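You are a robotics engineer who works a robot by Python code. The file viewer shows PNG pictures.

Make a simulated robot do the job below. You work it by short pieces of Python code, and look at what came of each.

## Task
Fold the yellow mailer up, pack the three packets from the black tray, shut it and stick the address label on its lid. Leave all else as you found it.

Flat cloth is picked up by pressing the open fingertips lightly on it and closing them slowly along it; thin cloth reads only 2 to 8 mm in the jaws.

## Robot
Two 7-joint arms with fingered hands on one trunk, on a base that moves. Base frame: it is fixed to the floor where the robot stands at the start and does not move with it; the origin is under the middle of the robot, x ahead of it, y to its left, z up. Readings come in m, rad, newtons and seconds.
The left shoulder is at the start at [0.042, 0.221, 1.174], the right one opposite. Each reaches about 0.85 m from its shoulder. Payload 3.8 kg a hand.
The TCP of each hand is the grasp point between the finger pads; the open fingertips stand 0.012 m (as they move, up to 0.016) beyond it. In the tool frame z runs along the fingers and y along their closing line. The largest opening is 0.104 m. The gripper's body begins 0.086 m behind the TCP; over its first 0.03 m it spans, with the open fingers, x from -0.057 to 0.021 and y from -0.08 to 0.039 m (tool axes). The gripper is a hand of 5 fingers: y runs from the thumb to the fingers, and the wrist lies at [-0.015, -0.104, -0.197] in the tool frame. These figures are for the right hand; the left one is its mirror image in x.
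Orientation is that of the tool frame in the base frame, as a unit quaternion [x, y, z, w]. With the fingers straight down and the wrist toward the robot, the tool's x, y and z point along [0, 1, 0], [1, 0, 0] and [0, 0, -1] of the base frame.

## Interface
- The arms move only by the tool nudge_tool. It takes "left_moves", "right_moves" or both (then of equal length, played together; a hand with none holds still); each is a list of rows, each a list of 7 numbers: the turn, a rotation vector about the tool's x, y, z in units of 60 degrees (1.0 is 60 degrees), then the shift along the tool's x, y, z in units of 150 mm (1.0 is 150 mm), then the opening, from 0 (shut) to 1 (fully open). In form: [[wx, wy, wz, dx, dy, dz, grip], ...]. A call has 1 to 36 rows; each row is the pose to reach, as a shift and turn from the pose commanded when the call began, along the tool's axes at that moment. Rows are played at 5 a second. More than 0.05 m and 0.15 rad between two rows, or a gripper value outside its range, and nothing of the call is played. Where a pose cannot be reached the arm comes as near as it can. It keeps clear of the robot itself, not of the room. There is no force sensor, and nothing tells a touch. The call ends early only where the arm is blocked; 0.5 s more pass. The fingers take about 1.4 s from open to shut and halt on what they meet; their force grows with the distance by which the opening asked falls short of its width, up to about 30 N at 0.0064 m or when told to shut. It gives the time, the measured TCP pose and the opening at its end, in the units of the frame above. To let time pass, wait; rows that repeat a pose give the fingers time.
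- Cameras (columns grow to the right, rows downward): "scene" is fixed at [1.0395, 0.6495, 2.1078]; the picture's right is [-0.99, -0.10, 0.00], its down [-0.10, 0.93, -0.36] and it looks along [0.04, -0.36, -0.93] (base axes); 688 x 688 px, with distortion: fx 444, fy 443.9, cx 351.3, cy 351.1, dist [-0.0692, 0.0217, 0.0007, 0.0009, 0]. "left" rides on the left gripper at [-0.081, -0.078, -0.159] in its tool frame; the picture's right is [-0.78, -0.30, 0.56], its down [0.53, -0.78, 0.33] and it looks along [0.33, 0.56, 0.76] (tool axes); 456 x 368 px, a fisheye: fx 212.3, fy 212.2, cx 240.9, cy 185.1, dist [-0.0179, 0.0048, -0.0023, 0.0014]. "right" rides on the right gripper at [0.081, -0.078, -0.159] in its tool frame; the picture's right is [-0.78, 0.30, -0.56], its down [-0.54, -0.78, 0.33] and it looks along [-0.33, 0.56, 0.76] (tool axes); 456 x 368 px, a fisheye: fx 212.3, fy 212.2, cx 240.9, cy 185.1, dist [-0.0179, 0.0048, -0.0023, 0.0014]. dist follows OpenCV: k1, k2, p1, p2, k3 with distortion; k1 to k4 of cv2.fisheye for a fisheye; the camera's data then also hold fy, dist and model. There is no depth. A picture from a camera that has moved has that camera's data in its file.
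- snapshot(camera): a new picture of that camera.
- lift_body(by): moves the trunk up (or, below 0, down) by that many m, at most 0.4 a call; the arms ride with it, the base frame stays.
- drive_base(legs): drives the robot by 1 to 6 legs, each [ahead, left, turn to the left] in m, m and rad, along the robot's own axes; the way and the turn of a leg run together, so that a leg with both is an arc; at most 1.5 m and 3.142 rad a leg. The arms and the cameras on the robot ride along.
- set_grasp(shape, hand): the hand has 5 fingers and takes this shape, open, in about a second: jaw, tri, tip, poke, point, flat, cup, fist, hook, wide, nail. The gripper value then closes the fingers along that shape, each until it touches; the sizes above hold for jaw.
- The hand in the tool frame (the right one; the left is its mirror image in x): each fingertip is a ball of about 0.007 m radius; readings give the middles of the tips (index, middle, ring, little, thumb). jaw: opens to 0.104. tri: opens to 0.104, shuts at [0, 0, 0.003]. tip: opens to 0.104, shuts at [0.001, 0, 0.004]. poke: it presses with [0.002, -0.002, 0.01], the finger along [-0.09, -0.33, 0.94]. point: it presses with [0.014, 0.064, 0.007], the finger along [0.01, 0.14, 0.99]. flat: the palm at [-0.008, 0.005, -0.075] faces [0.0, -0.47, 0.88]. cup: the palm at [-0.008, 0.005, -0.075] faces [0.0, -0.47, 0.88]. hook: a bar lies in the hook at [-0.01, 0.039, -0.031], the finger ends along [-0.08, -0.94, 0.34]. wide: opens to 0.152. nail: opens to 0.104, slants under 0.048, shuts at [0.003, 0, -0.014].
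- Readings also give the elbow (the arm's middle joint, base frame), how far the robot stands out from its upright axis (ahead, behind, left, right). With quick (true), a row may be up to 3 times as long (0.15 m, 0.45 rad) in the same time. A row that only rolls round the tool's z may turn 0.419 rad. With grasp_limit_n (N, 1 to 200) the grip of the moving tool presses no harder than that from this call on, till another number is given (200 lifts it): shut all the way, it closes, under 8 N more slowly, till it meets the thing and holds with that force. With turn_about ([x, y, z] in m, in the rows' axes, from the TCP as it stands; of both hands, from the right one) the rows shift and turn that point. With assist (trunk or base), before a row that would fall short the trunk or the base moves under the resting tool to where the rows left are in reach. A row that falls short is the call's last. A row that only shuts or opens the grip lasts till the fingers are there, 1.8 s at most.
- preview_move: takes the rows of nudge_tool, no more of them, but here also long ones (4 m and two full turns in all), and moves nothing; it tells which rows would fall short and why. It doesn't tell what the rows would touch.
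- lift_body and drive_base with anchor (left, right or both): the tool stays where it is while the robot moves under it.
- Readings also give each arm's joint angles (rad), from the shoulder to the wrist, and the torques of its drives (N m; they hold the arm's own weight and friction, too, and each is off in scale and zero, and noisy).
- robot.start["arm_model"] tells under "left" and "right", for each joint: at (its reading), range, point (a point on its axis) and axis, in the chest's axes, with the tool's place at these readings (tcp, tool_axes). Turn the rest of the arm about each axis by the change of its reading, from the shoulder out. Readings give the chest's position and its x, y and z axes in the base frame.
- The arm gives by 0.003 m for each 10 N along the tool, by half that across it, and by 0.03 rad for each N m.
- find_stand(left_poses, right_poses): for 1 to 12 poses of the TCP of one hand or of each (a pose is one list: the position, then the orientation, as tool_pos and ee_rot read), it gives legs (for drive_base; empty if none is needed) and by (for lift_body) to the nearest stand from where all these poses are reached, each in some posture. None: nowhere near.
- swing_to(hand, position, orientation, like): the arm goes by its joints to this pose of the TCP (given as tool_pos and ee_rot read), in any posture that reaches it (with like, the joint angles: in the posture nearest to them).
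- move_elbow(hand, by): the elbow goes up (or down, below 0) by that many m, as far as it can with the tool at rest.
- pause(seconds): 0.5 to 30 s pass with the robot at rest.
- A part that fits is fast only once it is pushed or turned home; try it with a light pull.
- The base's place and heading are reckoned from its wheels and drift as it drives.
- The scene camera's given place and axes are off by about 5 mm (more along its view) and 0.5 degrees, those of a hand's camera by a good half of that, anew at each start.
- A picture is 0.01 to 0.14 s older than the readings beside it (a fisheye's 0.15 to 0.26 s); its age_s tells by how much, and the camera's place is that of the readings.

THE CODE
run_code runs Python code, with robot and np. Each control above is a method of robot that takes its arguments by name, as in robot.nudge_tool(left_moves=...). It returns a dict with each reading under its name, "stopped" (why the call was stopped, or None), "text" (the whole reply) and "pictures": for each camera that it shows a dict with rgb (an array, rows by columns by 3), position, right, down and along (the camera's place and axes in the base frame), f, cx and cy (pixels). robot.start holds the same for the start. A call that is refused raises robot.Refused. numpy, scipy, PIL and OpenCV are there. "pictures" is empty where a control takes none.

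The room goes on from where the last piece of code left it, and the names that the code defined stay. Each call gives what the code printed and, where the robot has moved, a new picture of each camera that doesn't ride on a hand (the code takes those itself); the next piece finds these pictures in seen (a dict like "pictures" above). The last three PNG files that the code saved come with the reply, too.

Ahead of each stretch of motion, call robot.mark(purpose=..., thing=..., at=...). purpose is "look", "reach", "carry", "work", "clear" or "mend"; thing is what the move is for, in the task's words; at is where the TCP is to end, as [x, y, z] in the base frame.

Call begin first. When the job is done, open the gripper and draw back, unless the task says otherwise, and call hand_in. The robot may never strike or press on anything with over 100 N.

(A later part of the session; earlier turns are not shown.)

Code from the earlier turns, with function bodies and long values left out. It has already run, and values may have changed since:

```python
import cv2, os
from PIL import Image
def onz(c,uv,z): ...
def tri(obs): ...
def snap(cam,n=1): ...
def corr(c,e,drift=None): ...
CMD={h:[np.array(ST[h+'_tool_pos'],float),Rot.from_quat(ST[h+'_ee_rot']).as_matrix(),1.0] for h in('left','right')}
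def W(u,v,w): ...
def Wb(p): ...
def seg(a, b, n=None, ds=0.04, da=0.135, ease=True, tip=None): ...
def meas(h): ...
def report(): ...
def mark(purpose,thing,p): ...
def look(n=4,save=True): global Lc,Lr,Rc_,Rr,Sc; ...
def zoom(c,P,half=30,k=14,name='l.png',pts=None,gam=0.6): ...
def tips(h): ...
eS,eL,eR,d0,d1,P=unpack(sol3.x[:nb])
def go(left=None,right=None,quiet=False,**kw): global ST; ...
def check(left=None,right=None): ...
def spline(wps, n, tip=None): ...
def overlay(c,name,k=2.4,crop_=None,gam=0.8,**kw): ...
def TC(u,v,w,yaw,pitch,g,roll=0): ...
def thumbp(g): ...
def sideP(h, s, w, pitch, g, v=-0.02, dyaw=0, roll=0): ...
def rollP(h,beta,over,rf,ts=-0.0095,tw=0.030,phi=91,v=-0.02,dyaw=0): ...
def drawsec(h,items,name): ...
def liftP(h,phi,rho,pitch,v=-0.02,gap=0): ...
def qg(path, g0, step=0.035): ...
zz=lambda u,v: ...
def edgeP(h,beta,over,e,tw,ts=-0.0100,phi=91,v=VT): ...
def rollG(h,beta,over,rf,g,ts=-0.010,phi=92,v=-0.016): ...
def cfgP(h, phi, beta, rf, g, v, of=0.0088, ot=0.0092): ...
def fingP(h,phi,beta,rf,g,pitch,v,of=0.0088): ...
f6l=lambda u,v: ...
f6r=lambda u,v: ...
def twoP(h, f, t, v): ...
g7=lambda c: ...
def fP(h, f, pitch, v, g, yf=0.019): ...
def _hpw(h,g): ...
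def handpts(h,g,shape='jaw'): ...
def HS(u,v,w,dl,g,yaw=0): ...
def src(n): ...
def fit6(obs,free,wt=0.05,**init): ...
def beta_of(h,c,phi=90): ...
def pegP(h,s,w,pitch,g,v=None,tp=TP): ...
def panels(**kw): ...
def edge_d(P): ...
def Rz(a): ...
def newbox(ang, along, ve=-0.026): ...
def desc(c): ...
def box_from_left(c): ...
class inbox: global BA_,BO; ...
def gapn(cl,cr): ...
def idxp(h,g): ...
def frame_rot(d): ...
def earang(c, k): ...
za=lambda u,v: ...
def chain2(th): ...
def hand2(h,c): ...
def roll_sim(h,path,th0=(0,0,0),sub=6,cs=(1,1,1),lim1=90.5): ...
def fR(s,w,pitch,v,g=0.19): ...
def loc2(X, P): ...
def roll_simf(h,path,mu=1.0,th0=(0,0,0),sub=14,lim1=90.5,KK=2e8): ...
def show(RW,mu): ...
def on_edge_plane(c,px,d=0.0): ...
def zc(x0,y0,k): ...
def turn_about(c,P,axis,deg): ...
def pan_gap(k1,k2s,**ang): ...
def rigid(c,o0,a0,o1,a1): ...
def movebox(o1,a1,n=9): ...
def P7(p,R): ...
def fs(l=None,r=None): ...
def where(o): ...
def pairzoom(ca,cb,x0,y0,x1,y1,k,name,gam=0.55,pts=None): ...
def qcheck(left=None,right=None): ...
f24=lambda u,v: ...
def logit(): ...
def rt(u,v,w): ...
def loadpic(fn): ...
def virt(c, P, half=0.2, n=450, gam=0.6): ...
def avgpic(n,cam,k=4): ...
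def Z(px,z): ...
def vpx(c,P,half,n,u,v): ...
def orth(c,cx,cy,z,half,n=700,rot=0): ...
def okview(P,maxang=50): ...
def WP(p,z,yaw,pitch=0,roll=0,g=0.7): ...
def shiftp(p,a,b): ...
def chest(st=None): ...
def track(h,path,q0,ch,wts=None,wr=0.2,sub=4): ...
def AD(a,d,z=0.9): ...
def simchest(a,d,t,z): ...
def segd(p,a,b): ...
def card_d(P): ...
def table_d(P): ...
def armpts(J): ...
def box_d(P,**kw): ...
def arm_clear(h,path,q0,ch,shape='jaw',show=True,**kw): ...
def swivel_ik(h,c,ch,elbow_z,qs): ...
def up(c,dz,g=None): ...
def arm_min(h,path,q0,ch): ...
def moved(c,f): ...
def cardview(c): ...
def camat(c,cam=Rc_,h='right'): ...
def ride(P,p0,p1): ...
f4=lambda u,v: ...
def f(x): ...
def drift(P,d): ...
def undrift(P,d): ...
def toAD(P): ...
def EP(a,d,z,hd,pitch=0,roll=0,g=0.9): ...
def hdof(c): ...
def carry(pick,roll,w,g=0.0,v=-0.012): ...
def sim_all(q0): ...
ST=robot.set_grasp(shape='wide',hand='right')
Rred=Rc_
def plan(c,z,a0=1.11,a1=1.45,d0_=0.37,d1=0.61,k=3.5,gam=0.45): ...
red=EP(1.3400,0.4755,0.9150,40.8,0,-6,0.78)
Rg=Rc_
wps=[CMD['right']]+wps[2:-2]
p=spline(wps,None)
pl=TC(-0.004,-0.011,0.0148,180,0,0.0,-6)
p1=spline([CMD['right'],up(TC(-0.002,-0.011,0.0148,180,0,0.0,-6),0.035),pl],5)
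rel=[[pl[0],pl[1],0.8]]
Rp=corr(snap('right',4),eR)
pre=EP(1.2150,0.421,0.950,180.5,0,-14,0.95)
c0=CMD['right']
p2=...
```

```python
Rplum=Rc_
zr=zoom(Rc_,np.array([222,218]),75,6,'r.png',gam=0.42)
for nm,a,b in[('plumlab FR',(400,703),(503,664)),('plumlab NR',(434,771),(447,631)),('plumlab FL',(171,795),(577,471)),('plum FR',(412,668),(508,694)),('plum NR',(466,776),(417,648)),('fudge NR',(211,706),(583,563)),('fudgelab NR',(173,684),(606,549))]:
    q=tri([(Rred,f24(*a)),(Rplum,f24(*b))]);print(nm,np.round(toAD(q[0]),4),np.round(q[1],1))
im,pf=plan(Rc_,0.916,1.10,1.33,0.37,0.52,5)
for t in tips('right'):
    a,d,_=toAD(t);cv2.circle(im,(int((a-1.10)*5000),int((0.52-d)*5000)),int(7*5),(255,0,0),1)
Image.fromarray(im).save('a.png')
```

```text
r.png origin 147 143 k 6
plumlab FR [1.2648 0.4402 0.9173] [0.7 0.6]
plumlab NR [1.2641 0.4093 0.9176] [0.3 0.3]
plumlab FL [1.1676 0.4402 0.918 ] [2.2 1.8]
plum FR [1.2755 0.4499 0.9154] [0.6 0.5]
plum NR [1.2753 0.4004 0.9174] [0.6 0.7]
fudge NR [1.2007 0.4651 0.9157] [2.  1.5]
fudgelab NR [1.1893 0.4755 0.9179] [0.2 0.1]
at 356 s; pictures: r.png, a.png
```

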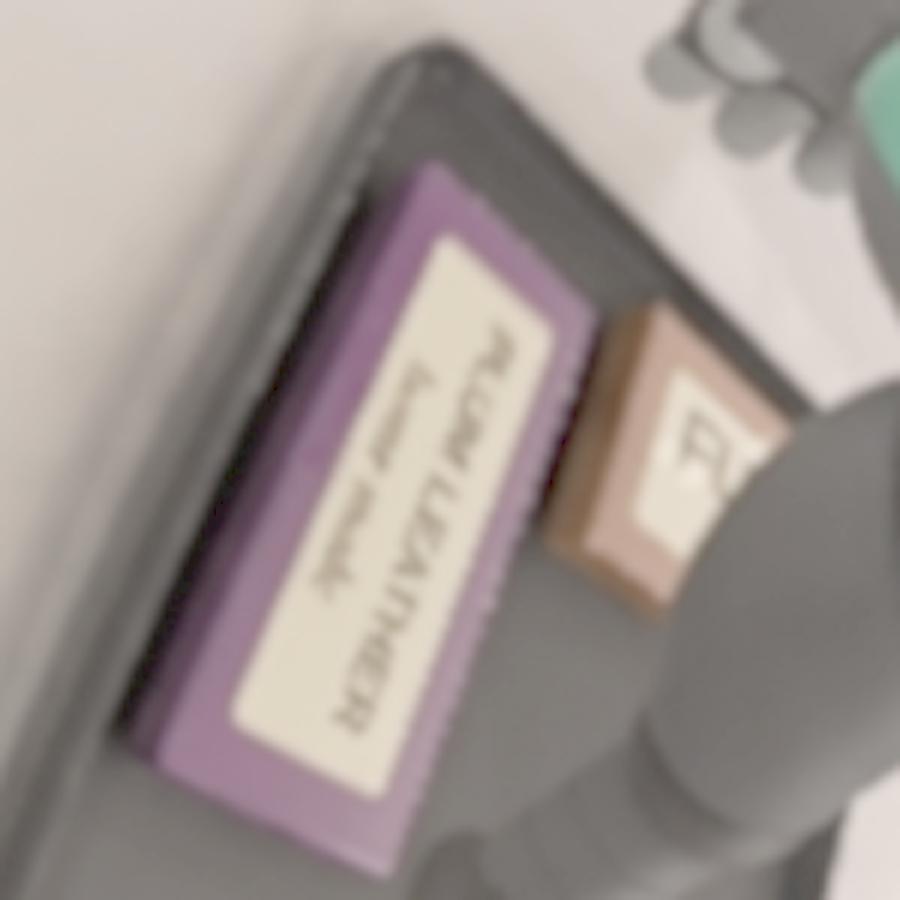

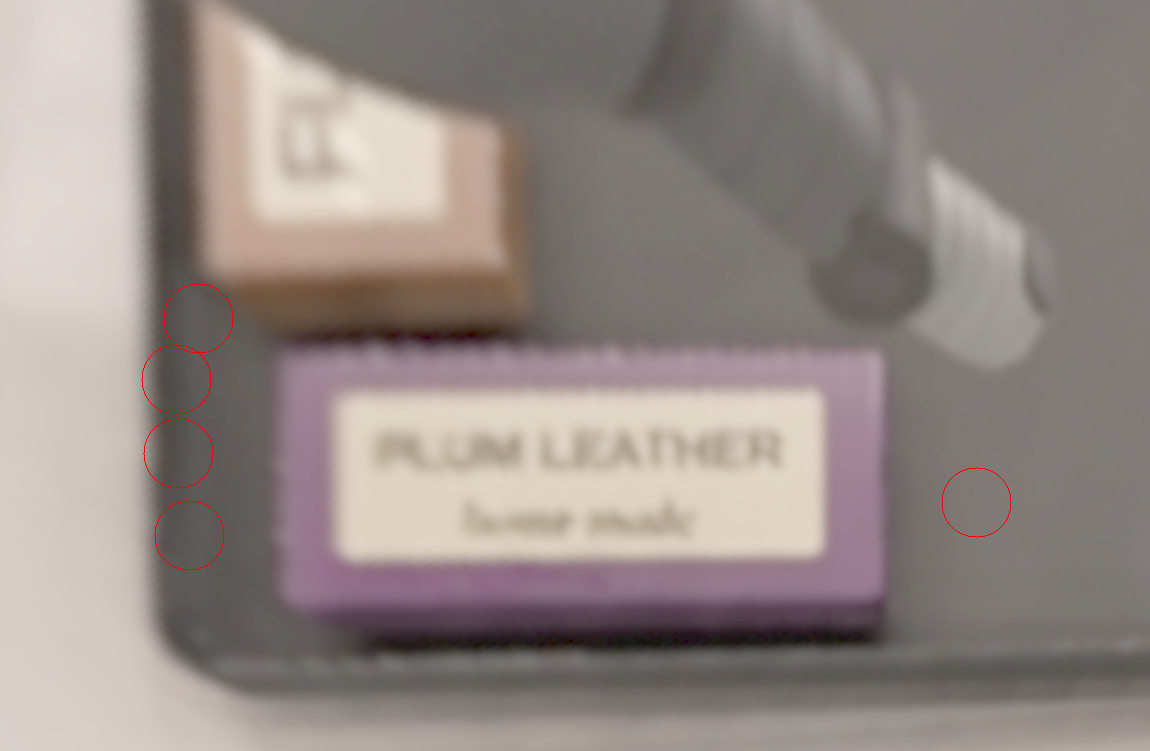

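```python
plum=EP(1.2182,0.4235,0.9095,180.3,0,-14,0.875)
c0=CMD['right'];s_=seg(c0,plum,4);p=[[c[0],c[1],0.875] for c in s_]
p[0][0]=p[0][0]+(plum[0]-p[0][0])*[1,1,0]*0.6;p[1][0]=np.r_[plum[0][:2],p[1][0][2]];p[2][0]=np.r_[plum[0][:2],p[2][0][2]]
mark('reach','plum packet',plum[0]);go(right=p+[[plum[0],plum[1],0.0]],quiet=True,grasp_limit_n=10)
print(ST['right_gripper_width'],ST['right_fingertips'],np.round(toAD(tips('right')),4).tolist(),toAD(meas('right')[0]));Rg=corr(snap('right',4),eR);zgrip=meas('right')[0][2]
if 0.108<ST['right_gripper_width']<0.128:
    c0=CMD['right'];mark('carry','plum packet',W(0,-0.012,0.025));go(right=[up(c0,0.006),up(c0,0.018),up(c0,0.032)],quiet=True);print(ST['right_gripper_width'],ST['right_fingertips'])
look(5,False);pairzoom(Rg,Rc_,165,145,305,325,5,'r.png',gam=0.55)
```

```text
0.1184 [[0.0058, 0.0659, -0.0006], [-0.0115, 0.065, 0.0035], [-0.0267, 0.0634, -0.0013], [-0.0427, 0.058, -0.0196], [0.0001, -0.0709, -0.0039]] [[1.1519, 0.4164, 0.9108], [1.1528, 0.4342, 0.911], [1.1544, 0.4478, 0.9193], [1.1599, 0.4589, 0.9409], [1.2887, 0.4216, 0.9145]] [1.2178 0.4224 0.9112]
0.1151 [[0.0058, 0.0659, -0.0006], [-0.0114, 0.0639, 0.0022], [-0.0267, 0.0634, -0.0013], [-0.0436, 0.0553, -0.0184], [0.0012, -0.0666, -0.0019]]
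at 360 s; pictures: scene, r.png
```

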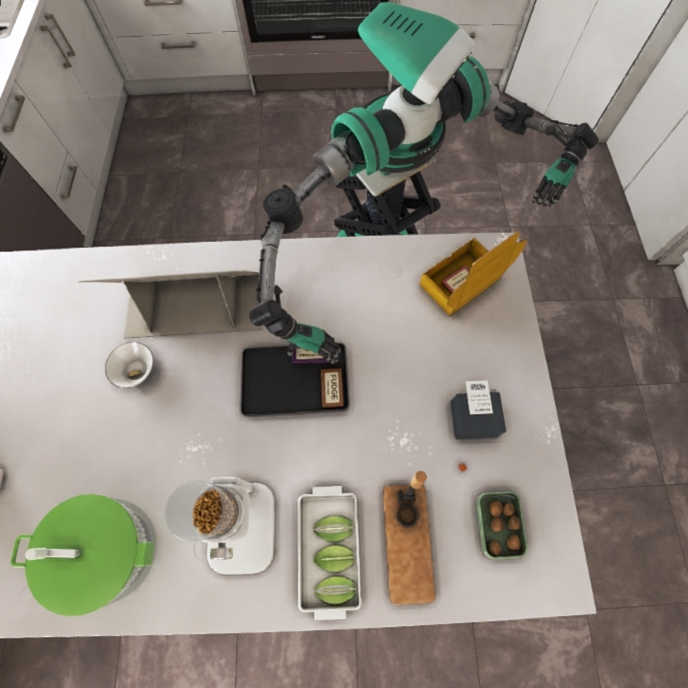

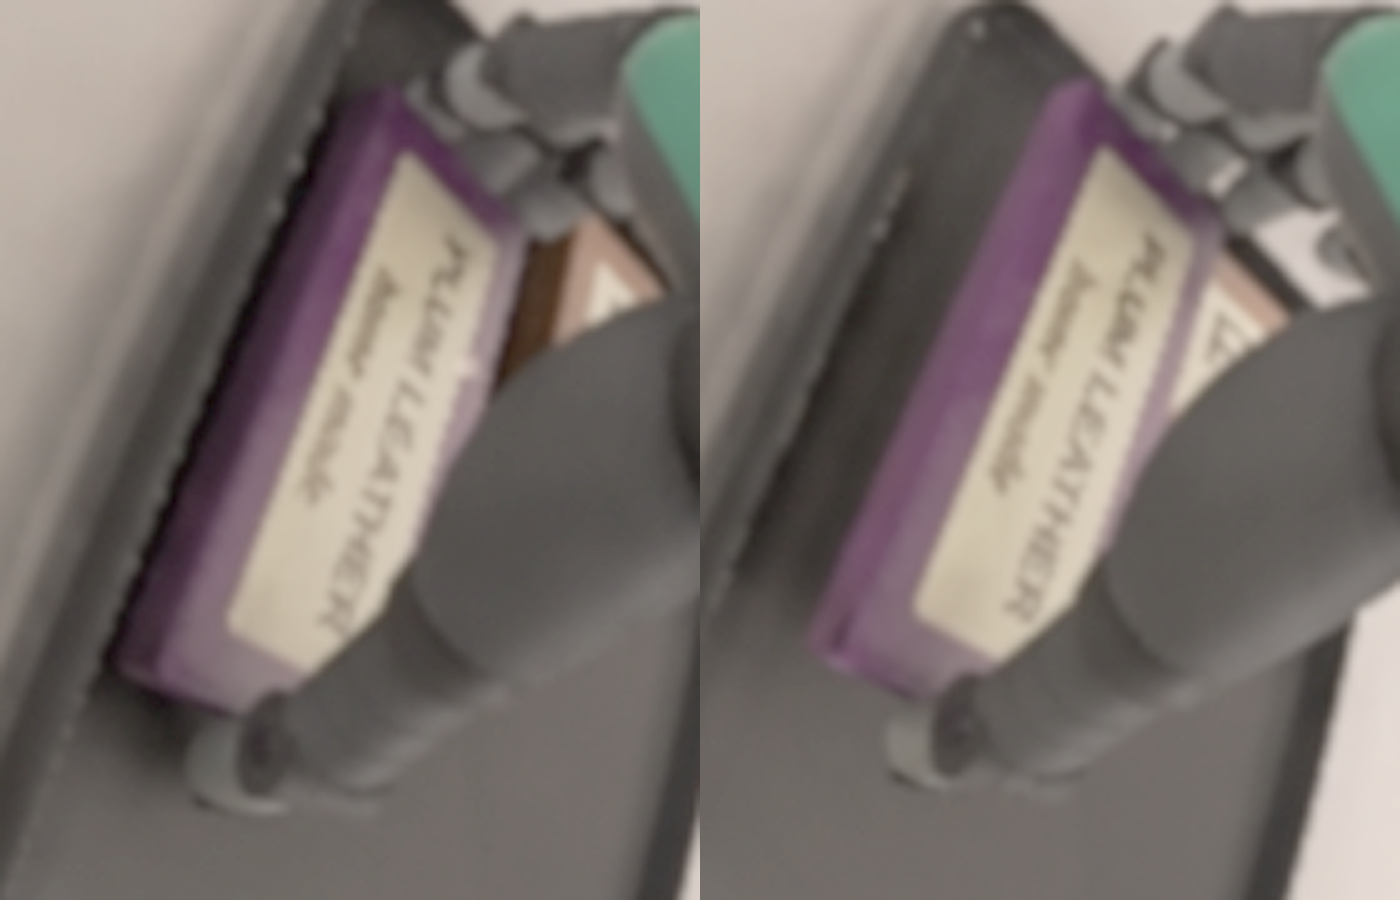

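```python
Q=np.array([Wb(np.ravel(onz(Rp,f24(*px),0.9152))) for px in[(580,447),(637,495),(505,633)]]);rc=(Q[1]+Q[2])/2;print(np.round(Q,4),rc)
pl=TC(rc[0],rc[1]-0.002,0.0232,180,0,0.0,-14)
wps=[CMD['right'],EP(1.185,0.405,0.985,183,0,-14,0),EP(1.07,0.34,1.0,195,0,-14,0),TC(0.15,-0.03,0.102,176,0,0,-14),TC(0.022,rc[1]-0.005,0.092,180,0,0,-14),up(pl,0.028),pl]
p=spline(wps,None);print(len(p));o=arm_clear('right',[[c[0],c[1],0.82] for c in p],ST['right_joint angles'],chest(),'wide')
if check(right=p):
    mark('carry','plum packet',pl[0]);go(right=p,quiet=True);report();print(toAD(ST['right_elbow']),ST['right_fingertips']);look(5)
```

```text
[[-0.0396 -0.0188  0.0152]
 [-0.0381  0.0165  0.0152]
 [ 0.0415 -0.0211  0.0152]] [ 0.0017 -0.0023  0.0152]
15
{'arm-table': '61 elbow@14', 'arm-card': '27 fore@0', 'hand-card': '54 cam@0', 'arm-box': '31 wrist@13', 'hand-box': '21 thumb@12'} Jmargin 0.54 J6@0 err 0.0000 elbow end [1.17 0.11 1.03] q [ 1.01  0.9  -0.75  1.87  1.57 -1.3  -0.93]
left box [-0.3559 -0.043   0.0945] err [ 0.0002  0.0011 -0.0002] rot [0.0033 0.0018 0.0007] w 0.0001 q [0.515, 0.878, 0.0, 1.922, 1.827, -1.454, -0.791] tq [9.51, 7.74, 5.72, 3.58, 0.74, 0.65, -0.11]
right box [ 0.0023 -0.0044  0.0242] err [ 0.0006 -0.0001  0.001 ] rot [ 0.0009  0.0012 -0.0004] w 0.1147 q [1.012, 0.913, -0.756, 1.868, 1.576, -1.29, -0.934] tq [11.61, 3.38, 6.33, 1.83, 0.47, 0.42, -0.03]
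[1.168  0.1157 1.0294] [[0.0059, 0.0635, -0.0005], [-0.011, 0.0624, 0.0035], [-0.0267, 0.0634, -0.0013], [-0.0436, 0.0553, -0.0184], [-0.0003, -0.0681, -0.0032]]
at 363 s; pictures: scene, l.png, r.png, a.png
```

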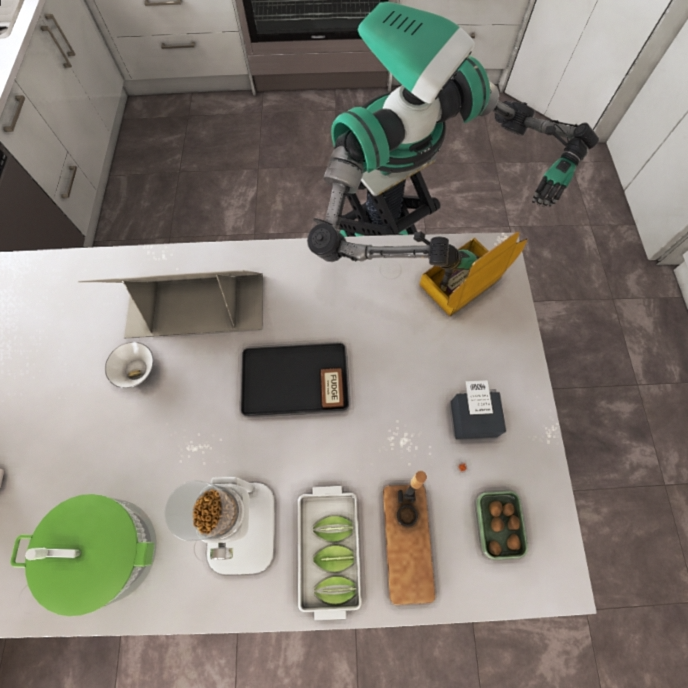

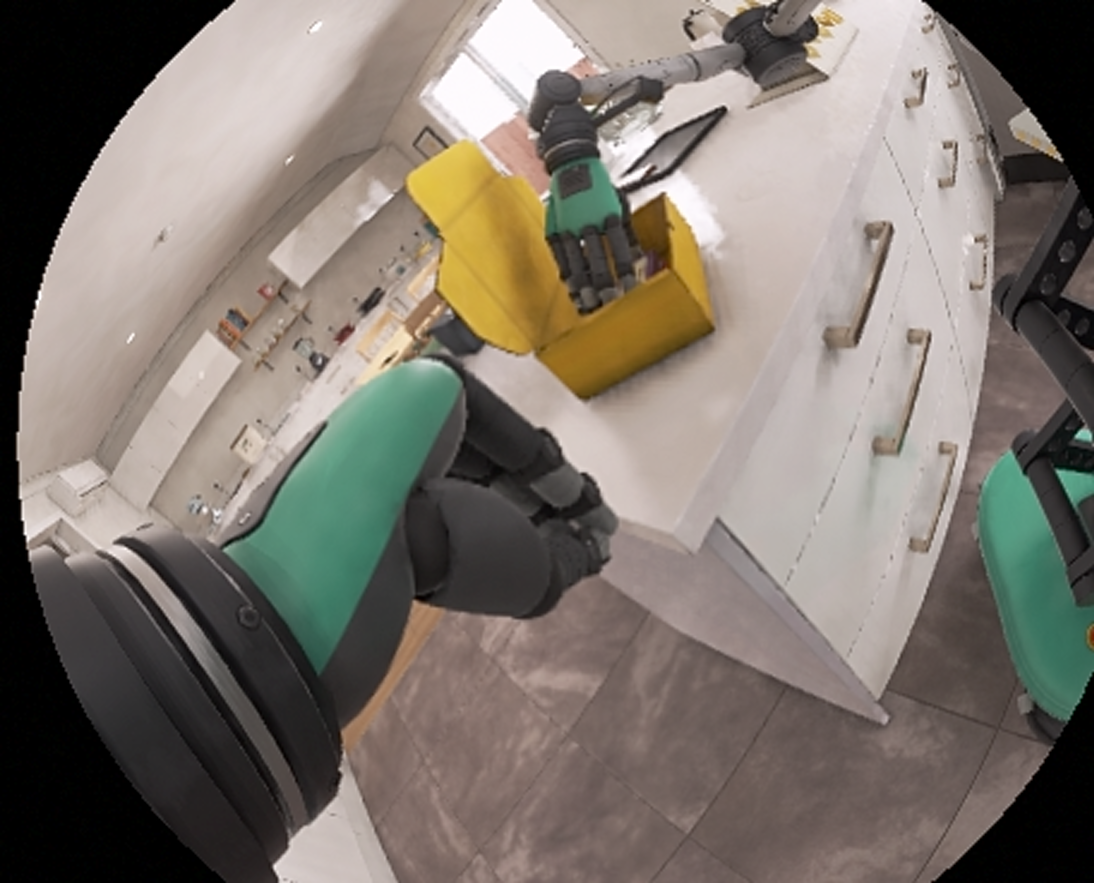

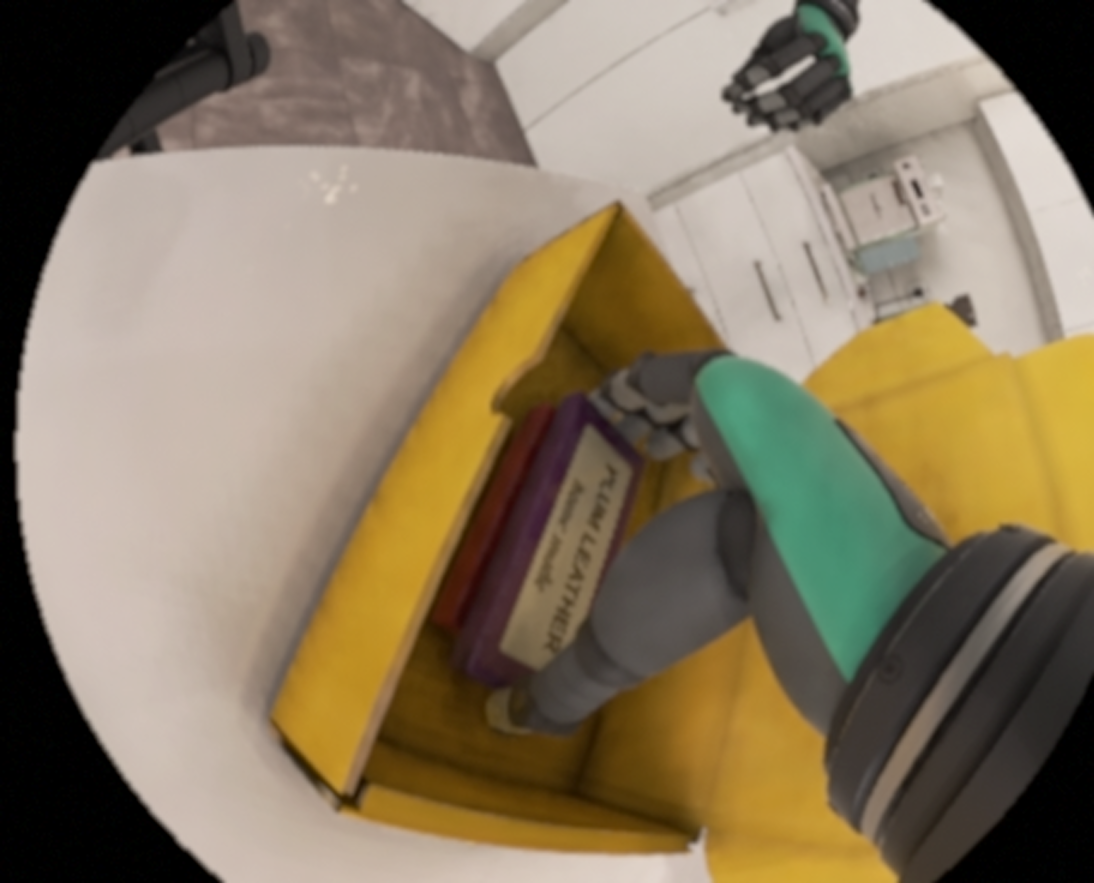

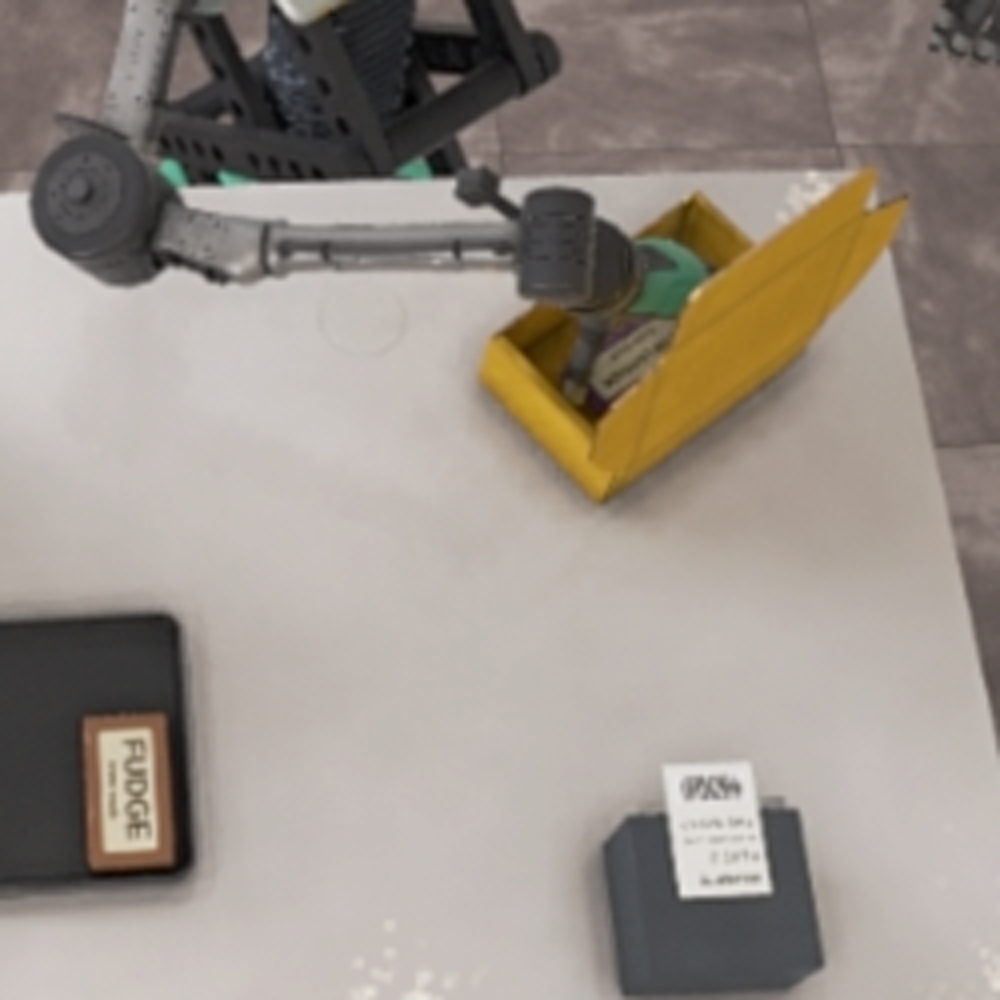

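```python
c0=CMD['right'];dn=up(c0,-0.0012);rel=[dn[0],dn[1],0.92]
mark('carry','plum packet',dn[0]);go(right=[dn,rel],quiet=True);Rp2=corr(snap('right',4),eR)
pre=EP(1.1625,0.512,0.945,90.7,0,-4,0.8)
c0=CMD['right']
p2=spline([c0,up(c0,0.035,0.92),TC(0.014,-0.012,0.092,180,0,0.9,-13),TC(0.15,-0.03,0.102,165,0,0.85,-11),EP(1.06,0.35,1.0,150,0,-8,0.8),EP(1.15,0.49,0.965,100,0,-4,0.8),pre],None)
o=arm_clear('right',p2,ST['right_joint angles'],chest(),'wide');print(len(p2))
if check(right=p2+[up(pre,-0.035)]):
    mark('reach','fudge packet',pre[0]);go(right=p2);print(toAD(ST['right_elbow']),ST['right_fingertips'],np.round(toAD(tips('right')),4).tolist());look(8)
    zr=zoom(Rc_,np.array([230,200]),70,6.5,'l.png',gam=0.42)
```

```text
{'arm-table': '69 elbow@0', 'arm-card': '111 elbow@18', 'hand-card': '169 cuff@15', 'arm-box': '31 wrist@0', 'hand-box': '16 thumb@0'} Jmargin 0.59 J6@1 err 0.0000 elbow end [1.24 0.09 1.07] q [ 0.93  1.18 -0.38  1.12  0.87 -1.23  0.29]
21
t 369.5
left box [-0.3558 -0.0429  0.0946] err [ 0.0004  0.0013 -0.0001] rot [0.0033 0.0018 0.0007] w 0.0001 q [0.517, 0.878, 0.002, 1.923, 1.829, -1.454, -0.787] tq [9.21, 7.32, 5.88, 2.98, 0.79, 0.65, 0.01]
right box [0.5157 0.0334 0.045 ] err [-0.0003 -0.0002  0.    ] rot [0.0017 0.0033 0.0006] w 0.1223 q [0.955, 1.192, -0.417, 1.122, 0.89, -1.22, 0.297] tq [11.31, 9.63, 6.01, 3.18, -0.14, 0.78, -0.07]
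[1.2408 0.0947 1.078 ] [[0.0064, 0.0667, -0.0022], [-0.0119, 0.0678, -0.0015], [-0.0269, 0.0673, -0.0055], [-0.0432, 0.0659, -0.0261], [0.0, -0.0676, -0.0034]] [[1.155, 0.5783, 0.9467], [1.1733, 0.5796, 0.9473], [1.188, 0.5793, 0.9522], [1.2029, 0.5781, 0.9739], [1.1631, 0.4441, 0.9484]]
l.png origin 160 130 k 6.5
at 369 s; pictures: scene, r.png, a.png, l.png
```

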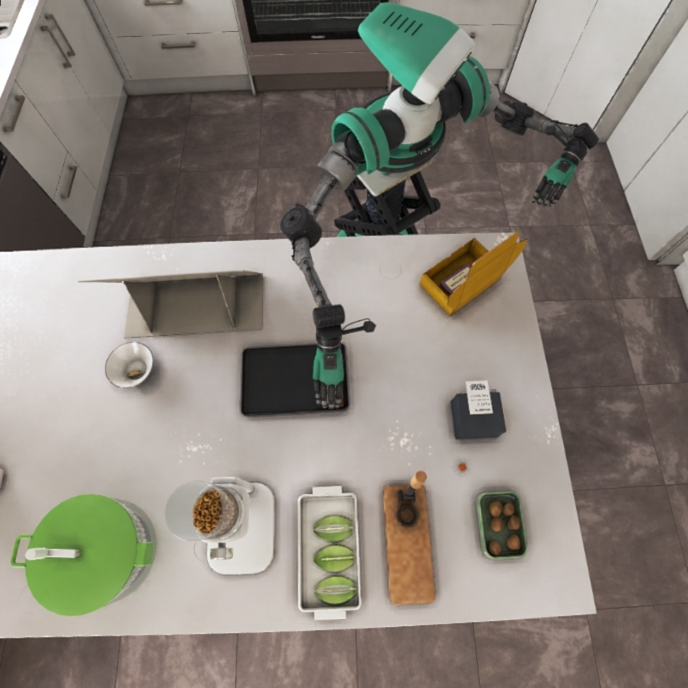

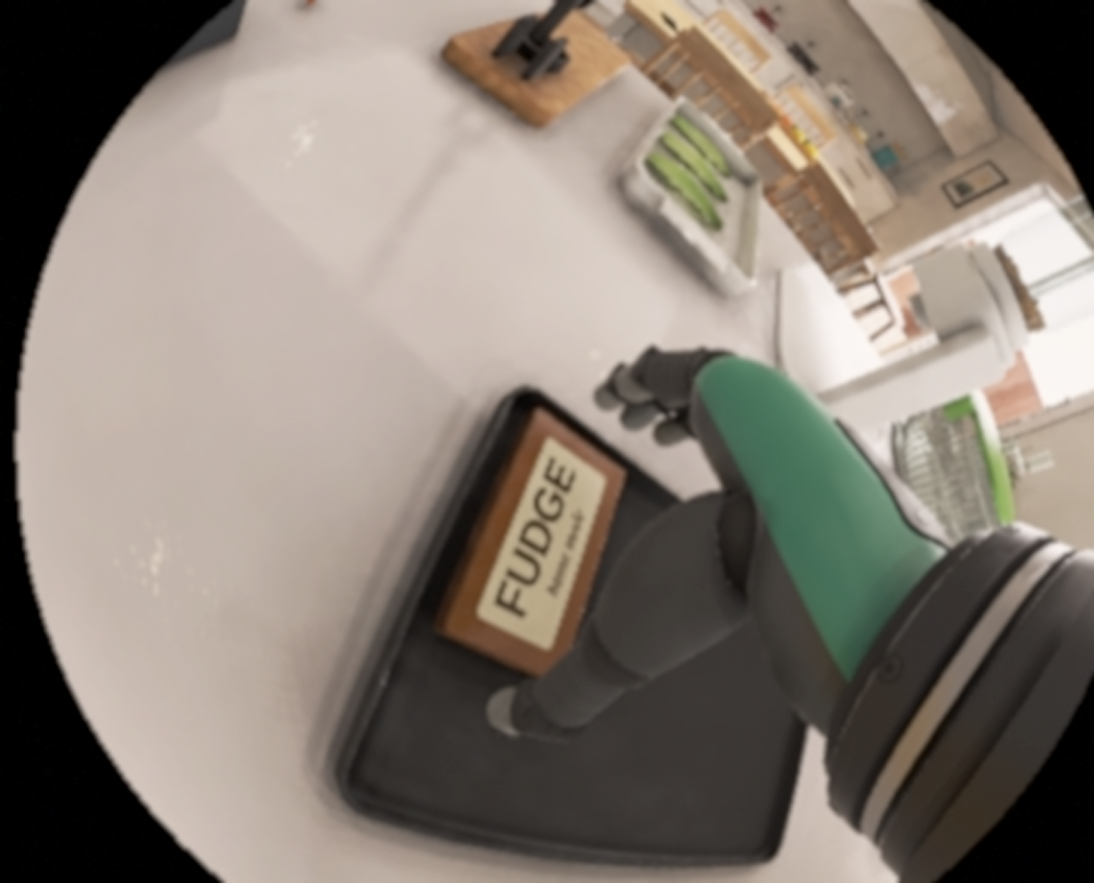

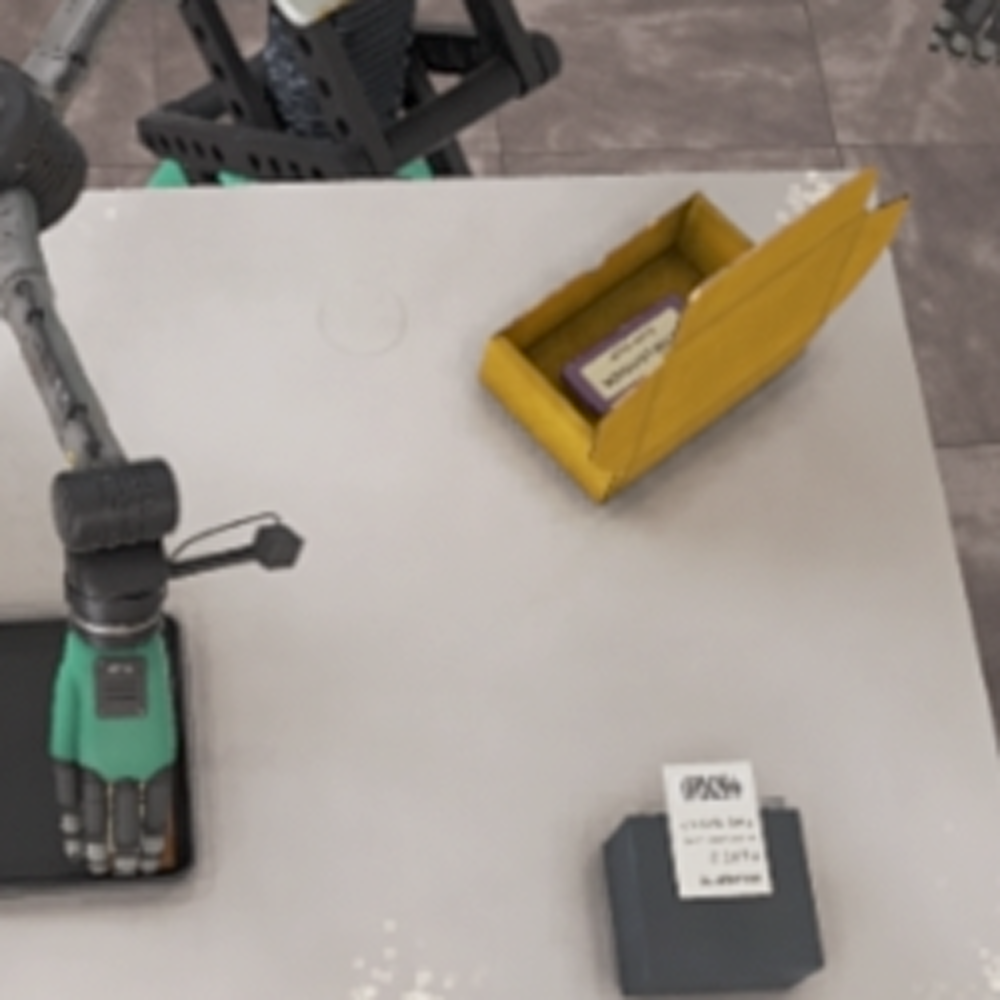

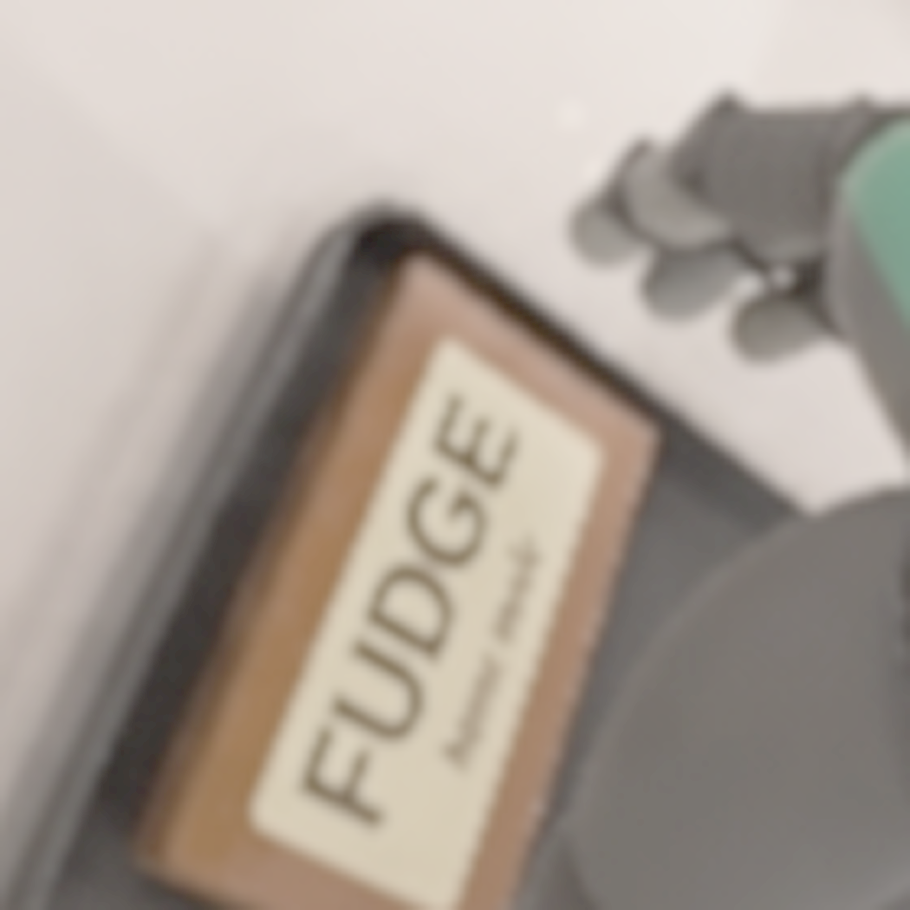

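```python
Rfud=Rc_
for nm,a,b in[('lab far-right',f24(101,427),zr(605,448)),('lab near-right',f24(173,684),f24(551,651)),('far-right',f24(122,392),zr(662,428)),('near-right',f24(211,706),f24(540,676))]:
    q=tri([(Rred,a),(Rfud,b)]);print(nm,np.round(toAD(q[0]),4),np.round(q[1],1))
q=tri([(Rplum,f24(606,549)),(Rfud,f24(551,651))]);print('lab NR',np.round(toAD(q[0]),4),q[1])
q=tri([(Rplum,f24(626,490)),(Rfud,f24(476,615))]);print('lab NL',np.round(toAD(q[0]),4),q[1])
for z in(0.911,0.913,0.915,0.917):
    print(z,'left rim seen from the left',np.round(toAD(np.ravel(onz(Rfud,f24(383,680),z))),4),'from the right',np.round(toAD(np.ravel(onz(Rplum,f24(570,396),z))),4),'far rim',np.round(toAD(np.ravel(onz(Rfud,zr(540,305),z))),4),np.round(toAD(np.ravel(onz(Rred,f24(100,374),z))),4))
im,pf=plan(Rc_,0.918,1.11,1.24,0.42,0.60,5.5)
for t in tips('right'):
    a,d,_=toAD(t);cv2.circle(im,(int((a-1.11)*5500),int((0.60-d)*5500)),int(7*5.5),(255,0,0),1)
Image.fromarray(im).save('a.png')
```

```text
lab far-right [1.1872 0.5641 0.9178] [1.4 1. ]
lab near-right [1.1893 0.4759 0.918 ] [0.5 0.4]
far-right [1.1971 0.5747 0.9189] [1.6 1.2]
near-right [1.1971 0.4647 0.9059] [2.6 2. ]
lab NR [1.1891 0.476  0.9177] [0.2804342074239766, 0.3422866838022653]
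lab NL [1.1519 0.4756 0.9183] [0.27915205198266063, 0.3903185035083444]
0.911 left rim seen from the left [1.1309 0.4371 0.911 ] from the right [1.1265 0.4231 0.911 ] far rim [1.1676 0.5878 0.911 ] [1.1881 0.5856 0.911 ]
0.913 left rim seen from the left [1.1303 0.437  0.913 ] from the right [1.1284 0.4218 0.913 ] far rim [1.1666 0.5861 0.913 ] [1.1885 0.5846 0.913 ]
0.915 left rim seen from the left [1.1297 0.437  0.915 ] from the right [1.1304 0.4205 0.915 ] far rim [1.1656 0.5845 0.915 ] [1.1888 0.5837 0.915 ]
0.917 left rim seen from the left [1.1291 0.4369 0.917 ] from the right [1.1323 0.4192 0.917 ] far rim [1.1646 0.5828 0.917 ] [1.1891 0.5827 0.917 ]
at 369 s; pictures: a.png
```

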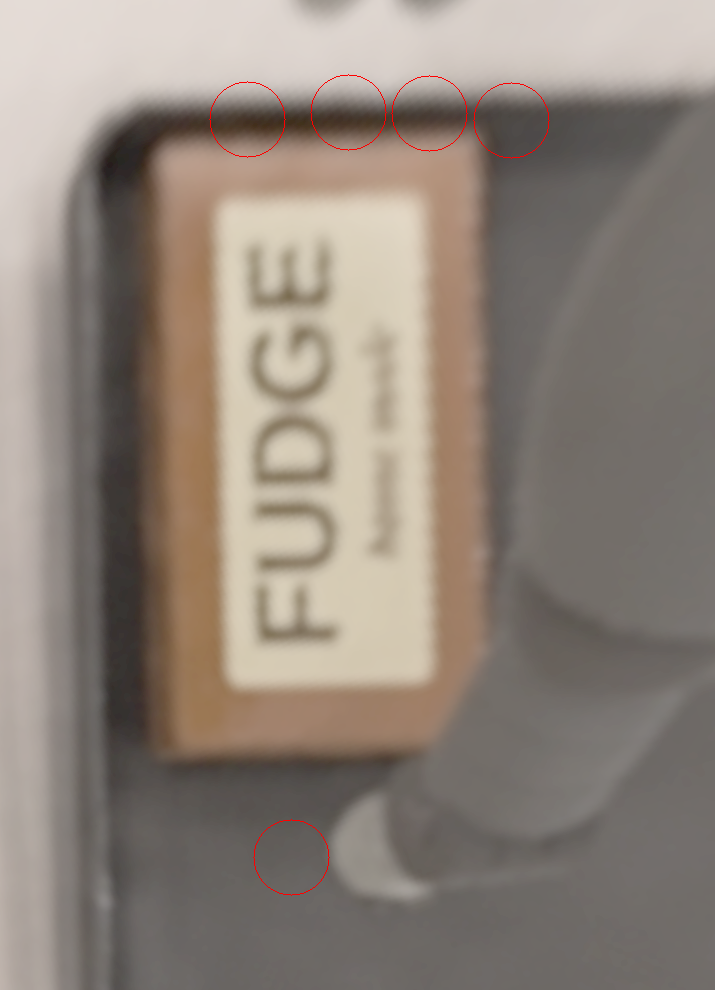

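```python
F=lambda d,z,g=0.8: EP(1.1640,d,z,90.9,0,-4,g)
p=[F(0.5150,0.938),F(0.5168,0.927),F(0.5168,0.9210),F(0.5130,0.9203),F(0.5080,0.9190),F(0.5030,0.9155),F(0.4990,0.9120),F(0.4980,0.9110)]
if check(right=p):
    mark('reach','fudge packet',p[-1][0]);go(right=p,quiet=True);report();print(np.round(toAD(tips('right')),4).tolist());look(6)
    im,pf=plan(Rc_,0.918,1.11,1.24,0.42,0.60,5.5);Image.fromarray(im).save('a.png')
```

```text
left box [-0.3563 -0.0431  0.0943] err [-0.0001  0.001  -0.0004] rot [0.0033 0.0018 0.0007] w 0.0001 q [0.517, 0.878, 0.002, 1.923, 1.829, -1.454, -0.787] tq [9.24, 7.5, 5.7, 3.69, 0.82, 0.67, 0.03]
right box [0.5101 0.0233 0.0153] err [0.001  0.002  0.0043] rot [ 0.0192 -0.0131  0.002 ] w 0.1247 q [0.764, 1.267, -0.386, 1.229, 0.944, -1.112, 0.393] tq [6.23, 8.66, 3.17, 0.84, 0.44, -1.12, -0.14]
[[1.1569, 0.5687, 0.9208], [1.173, 0.5731, 0.9206], [1.1889, 0.5678, 0.9242], [1.2038, 0.5662, 0.9459], [1.1646, 0.4326, 0.9171]]
at 372 s; pictures: scene, l.png, r.png, a.png
```

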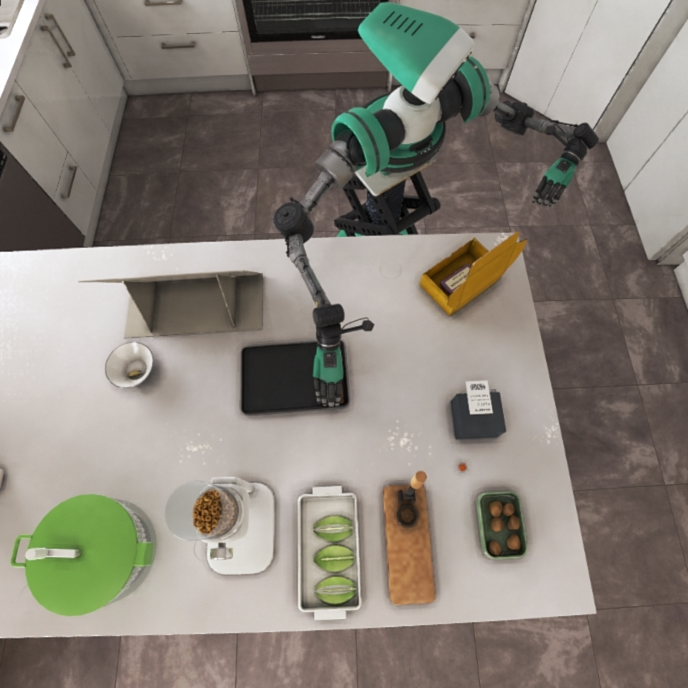

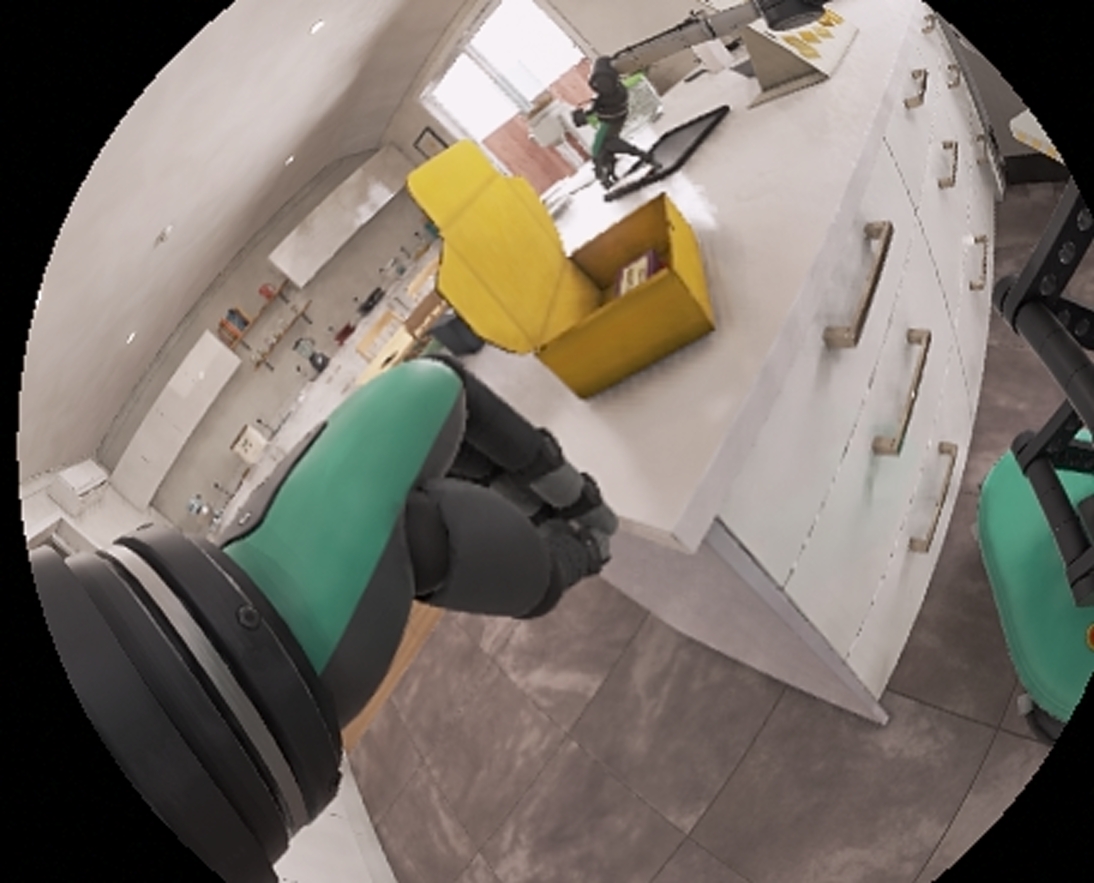

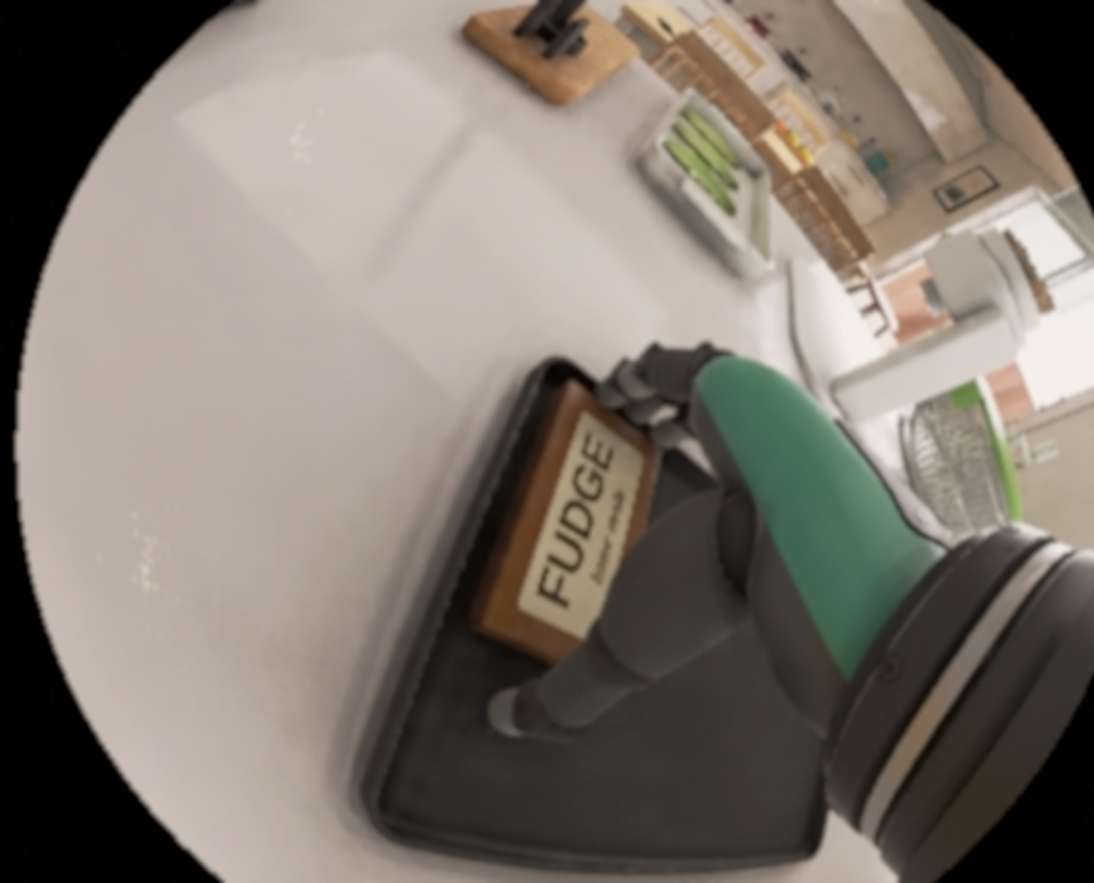

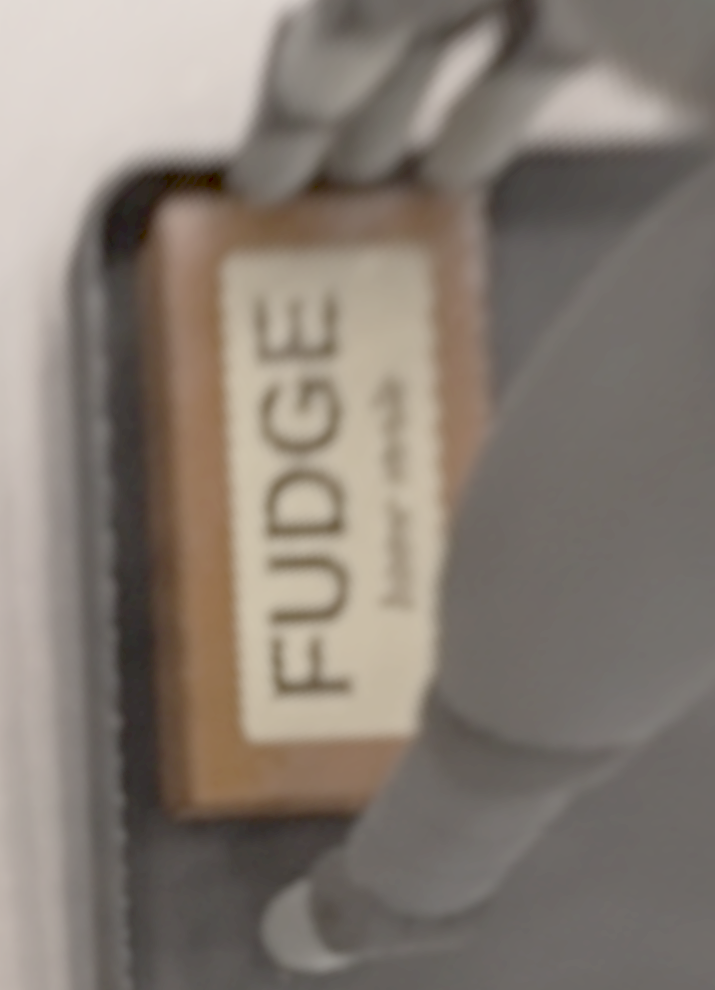

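```python
G=lambda d,z,g,pt=3.0: EP(1.1645,d,z,91.8,pt,-4,g)
p=[EP(1.1642,0.5010,0.9160,91.3,1.2,-4,0.8),G(0.5045,0.9168,0.8),G(0.5065,0.9168,0.0),G(0.5075,0.9168,0.0),G(0.5075,0.9168,0.0),G(0.5075,0.9168,0.0)]
mark('mend','fudge packet',p[-1][0]);go(right=p,quiet=True,grasp_limit_n=10);report();print(ST['right_fingertips'],np.round(toAD(tips('right')),4).tolist());look(6,False)
im,pf=plan(Rc_,0.918,1.11,1.24,0.42,0.60,5.5);Image.fromarray(im).save('a.png');Rg=Rc_
zr=zoom(Rc_,np.array([240,215]),85,5.5,'l.png',gam=0.5)
```

```text
left box [-0.357  -0.0464  0.0951] err [-0.0008 -0.0023  0.0004] rot [ 0.0031 -0.001  -0.002 ] w 0.0001 q [0.517, 0.878, 0.002, 1.923, 1.829, -1.454, -0.787] tq [9.49, 7.27, 6.05, 3.08, 0.74, 0.78, -0.06]
right box [0.5141 0.029  0.0205] err [-0.0008  0.0002  0.0037] rot [ 0.0044  0.0013 -0.0041] w 0.1081 q [0.764, 1.264, -0.379, 1.218, 0.942, -1.077, 0.374] tq [9.21, 8.81, 5.02, 1.07, -0.34, 0.5, -0.13]
[[0.0058, 0.0606, 0.0011], [-0.0105, 0.0666, -0.0005], [-0.0272, 0.0589, 0.0001], [-0.0426, 0.0543, -0.018], [-0.0005, -0.0609, 0.001]] [[1.1561, 0.5676, 0.9224], [1.1721, 0.5739, 0.9254], [1.189, 0.5667, 0.9255], [1.2033, 0.5615, 0.9443], [1.1661, 0.4465, 0.9162]]
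l.png origin 155 130 k 5.5
at 373 s; pictures: scene, a.png, l.png
```

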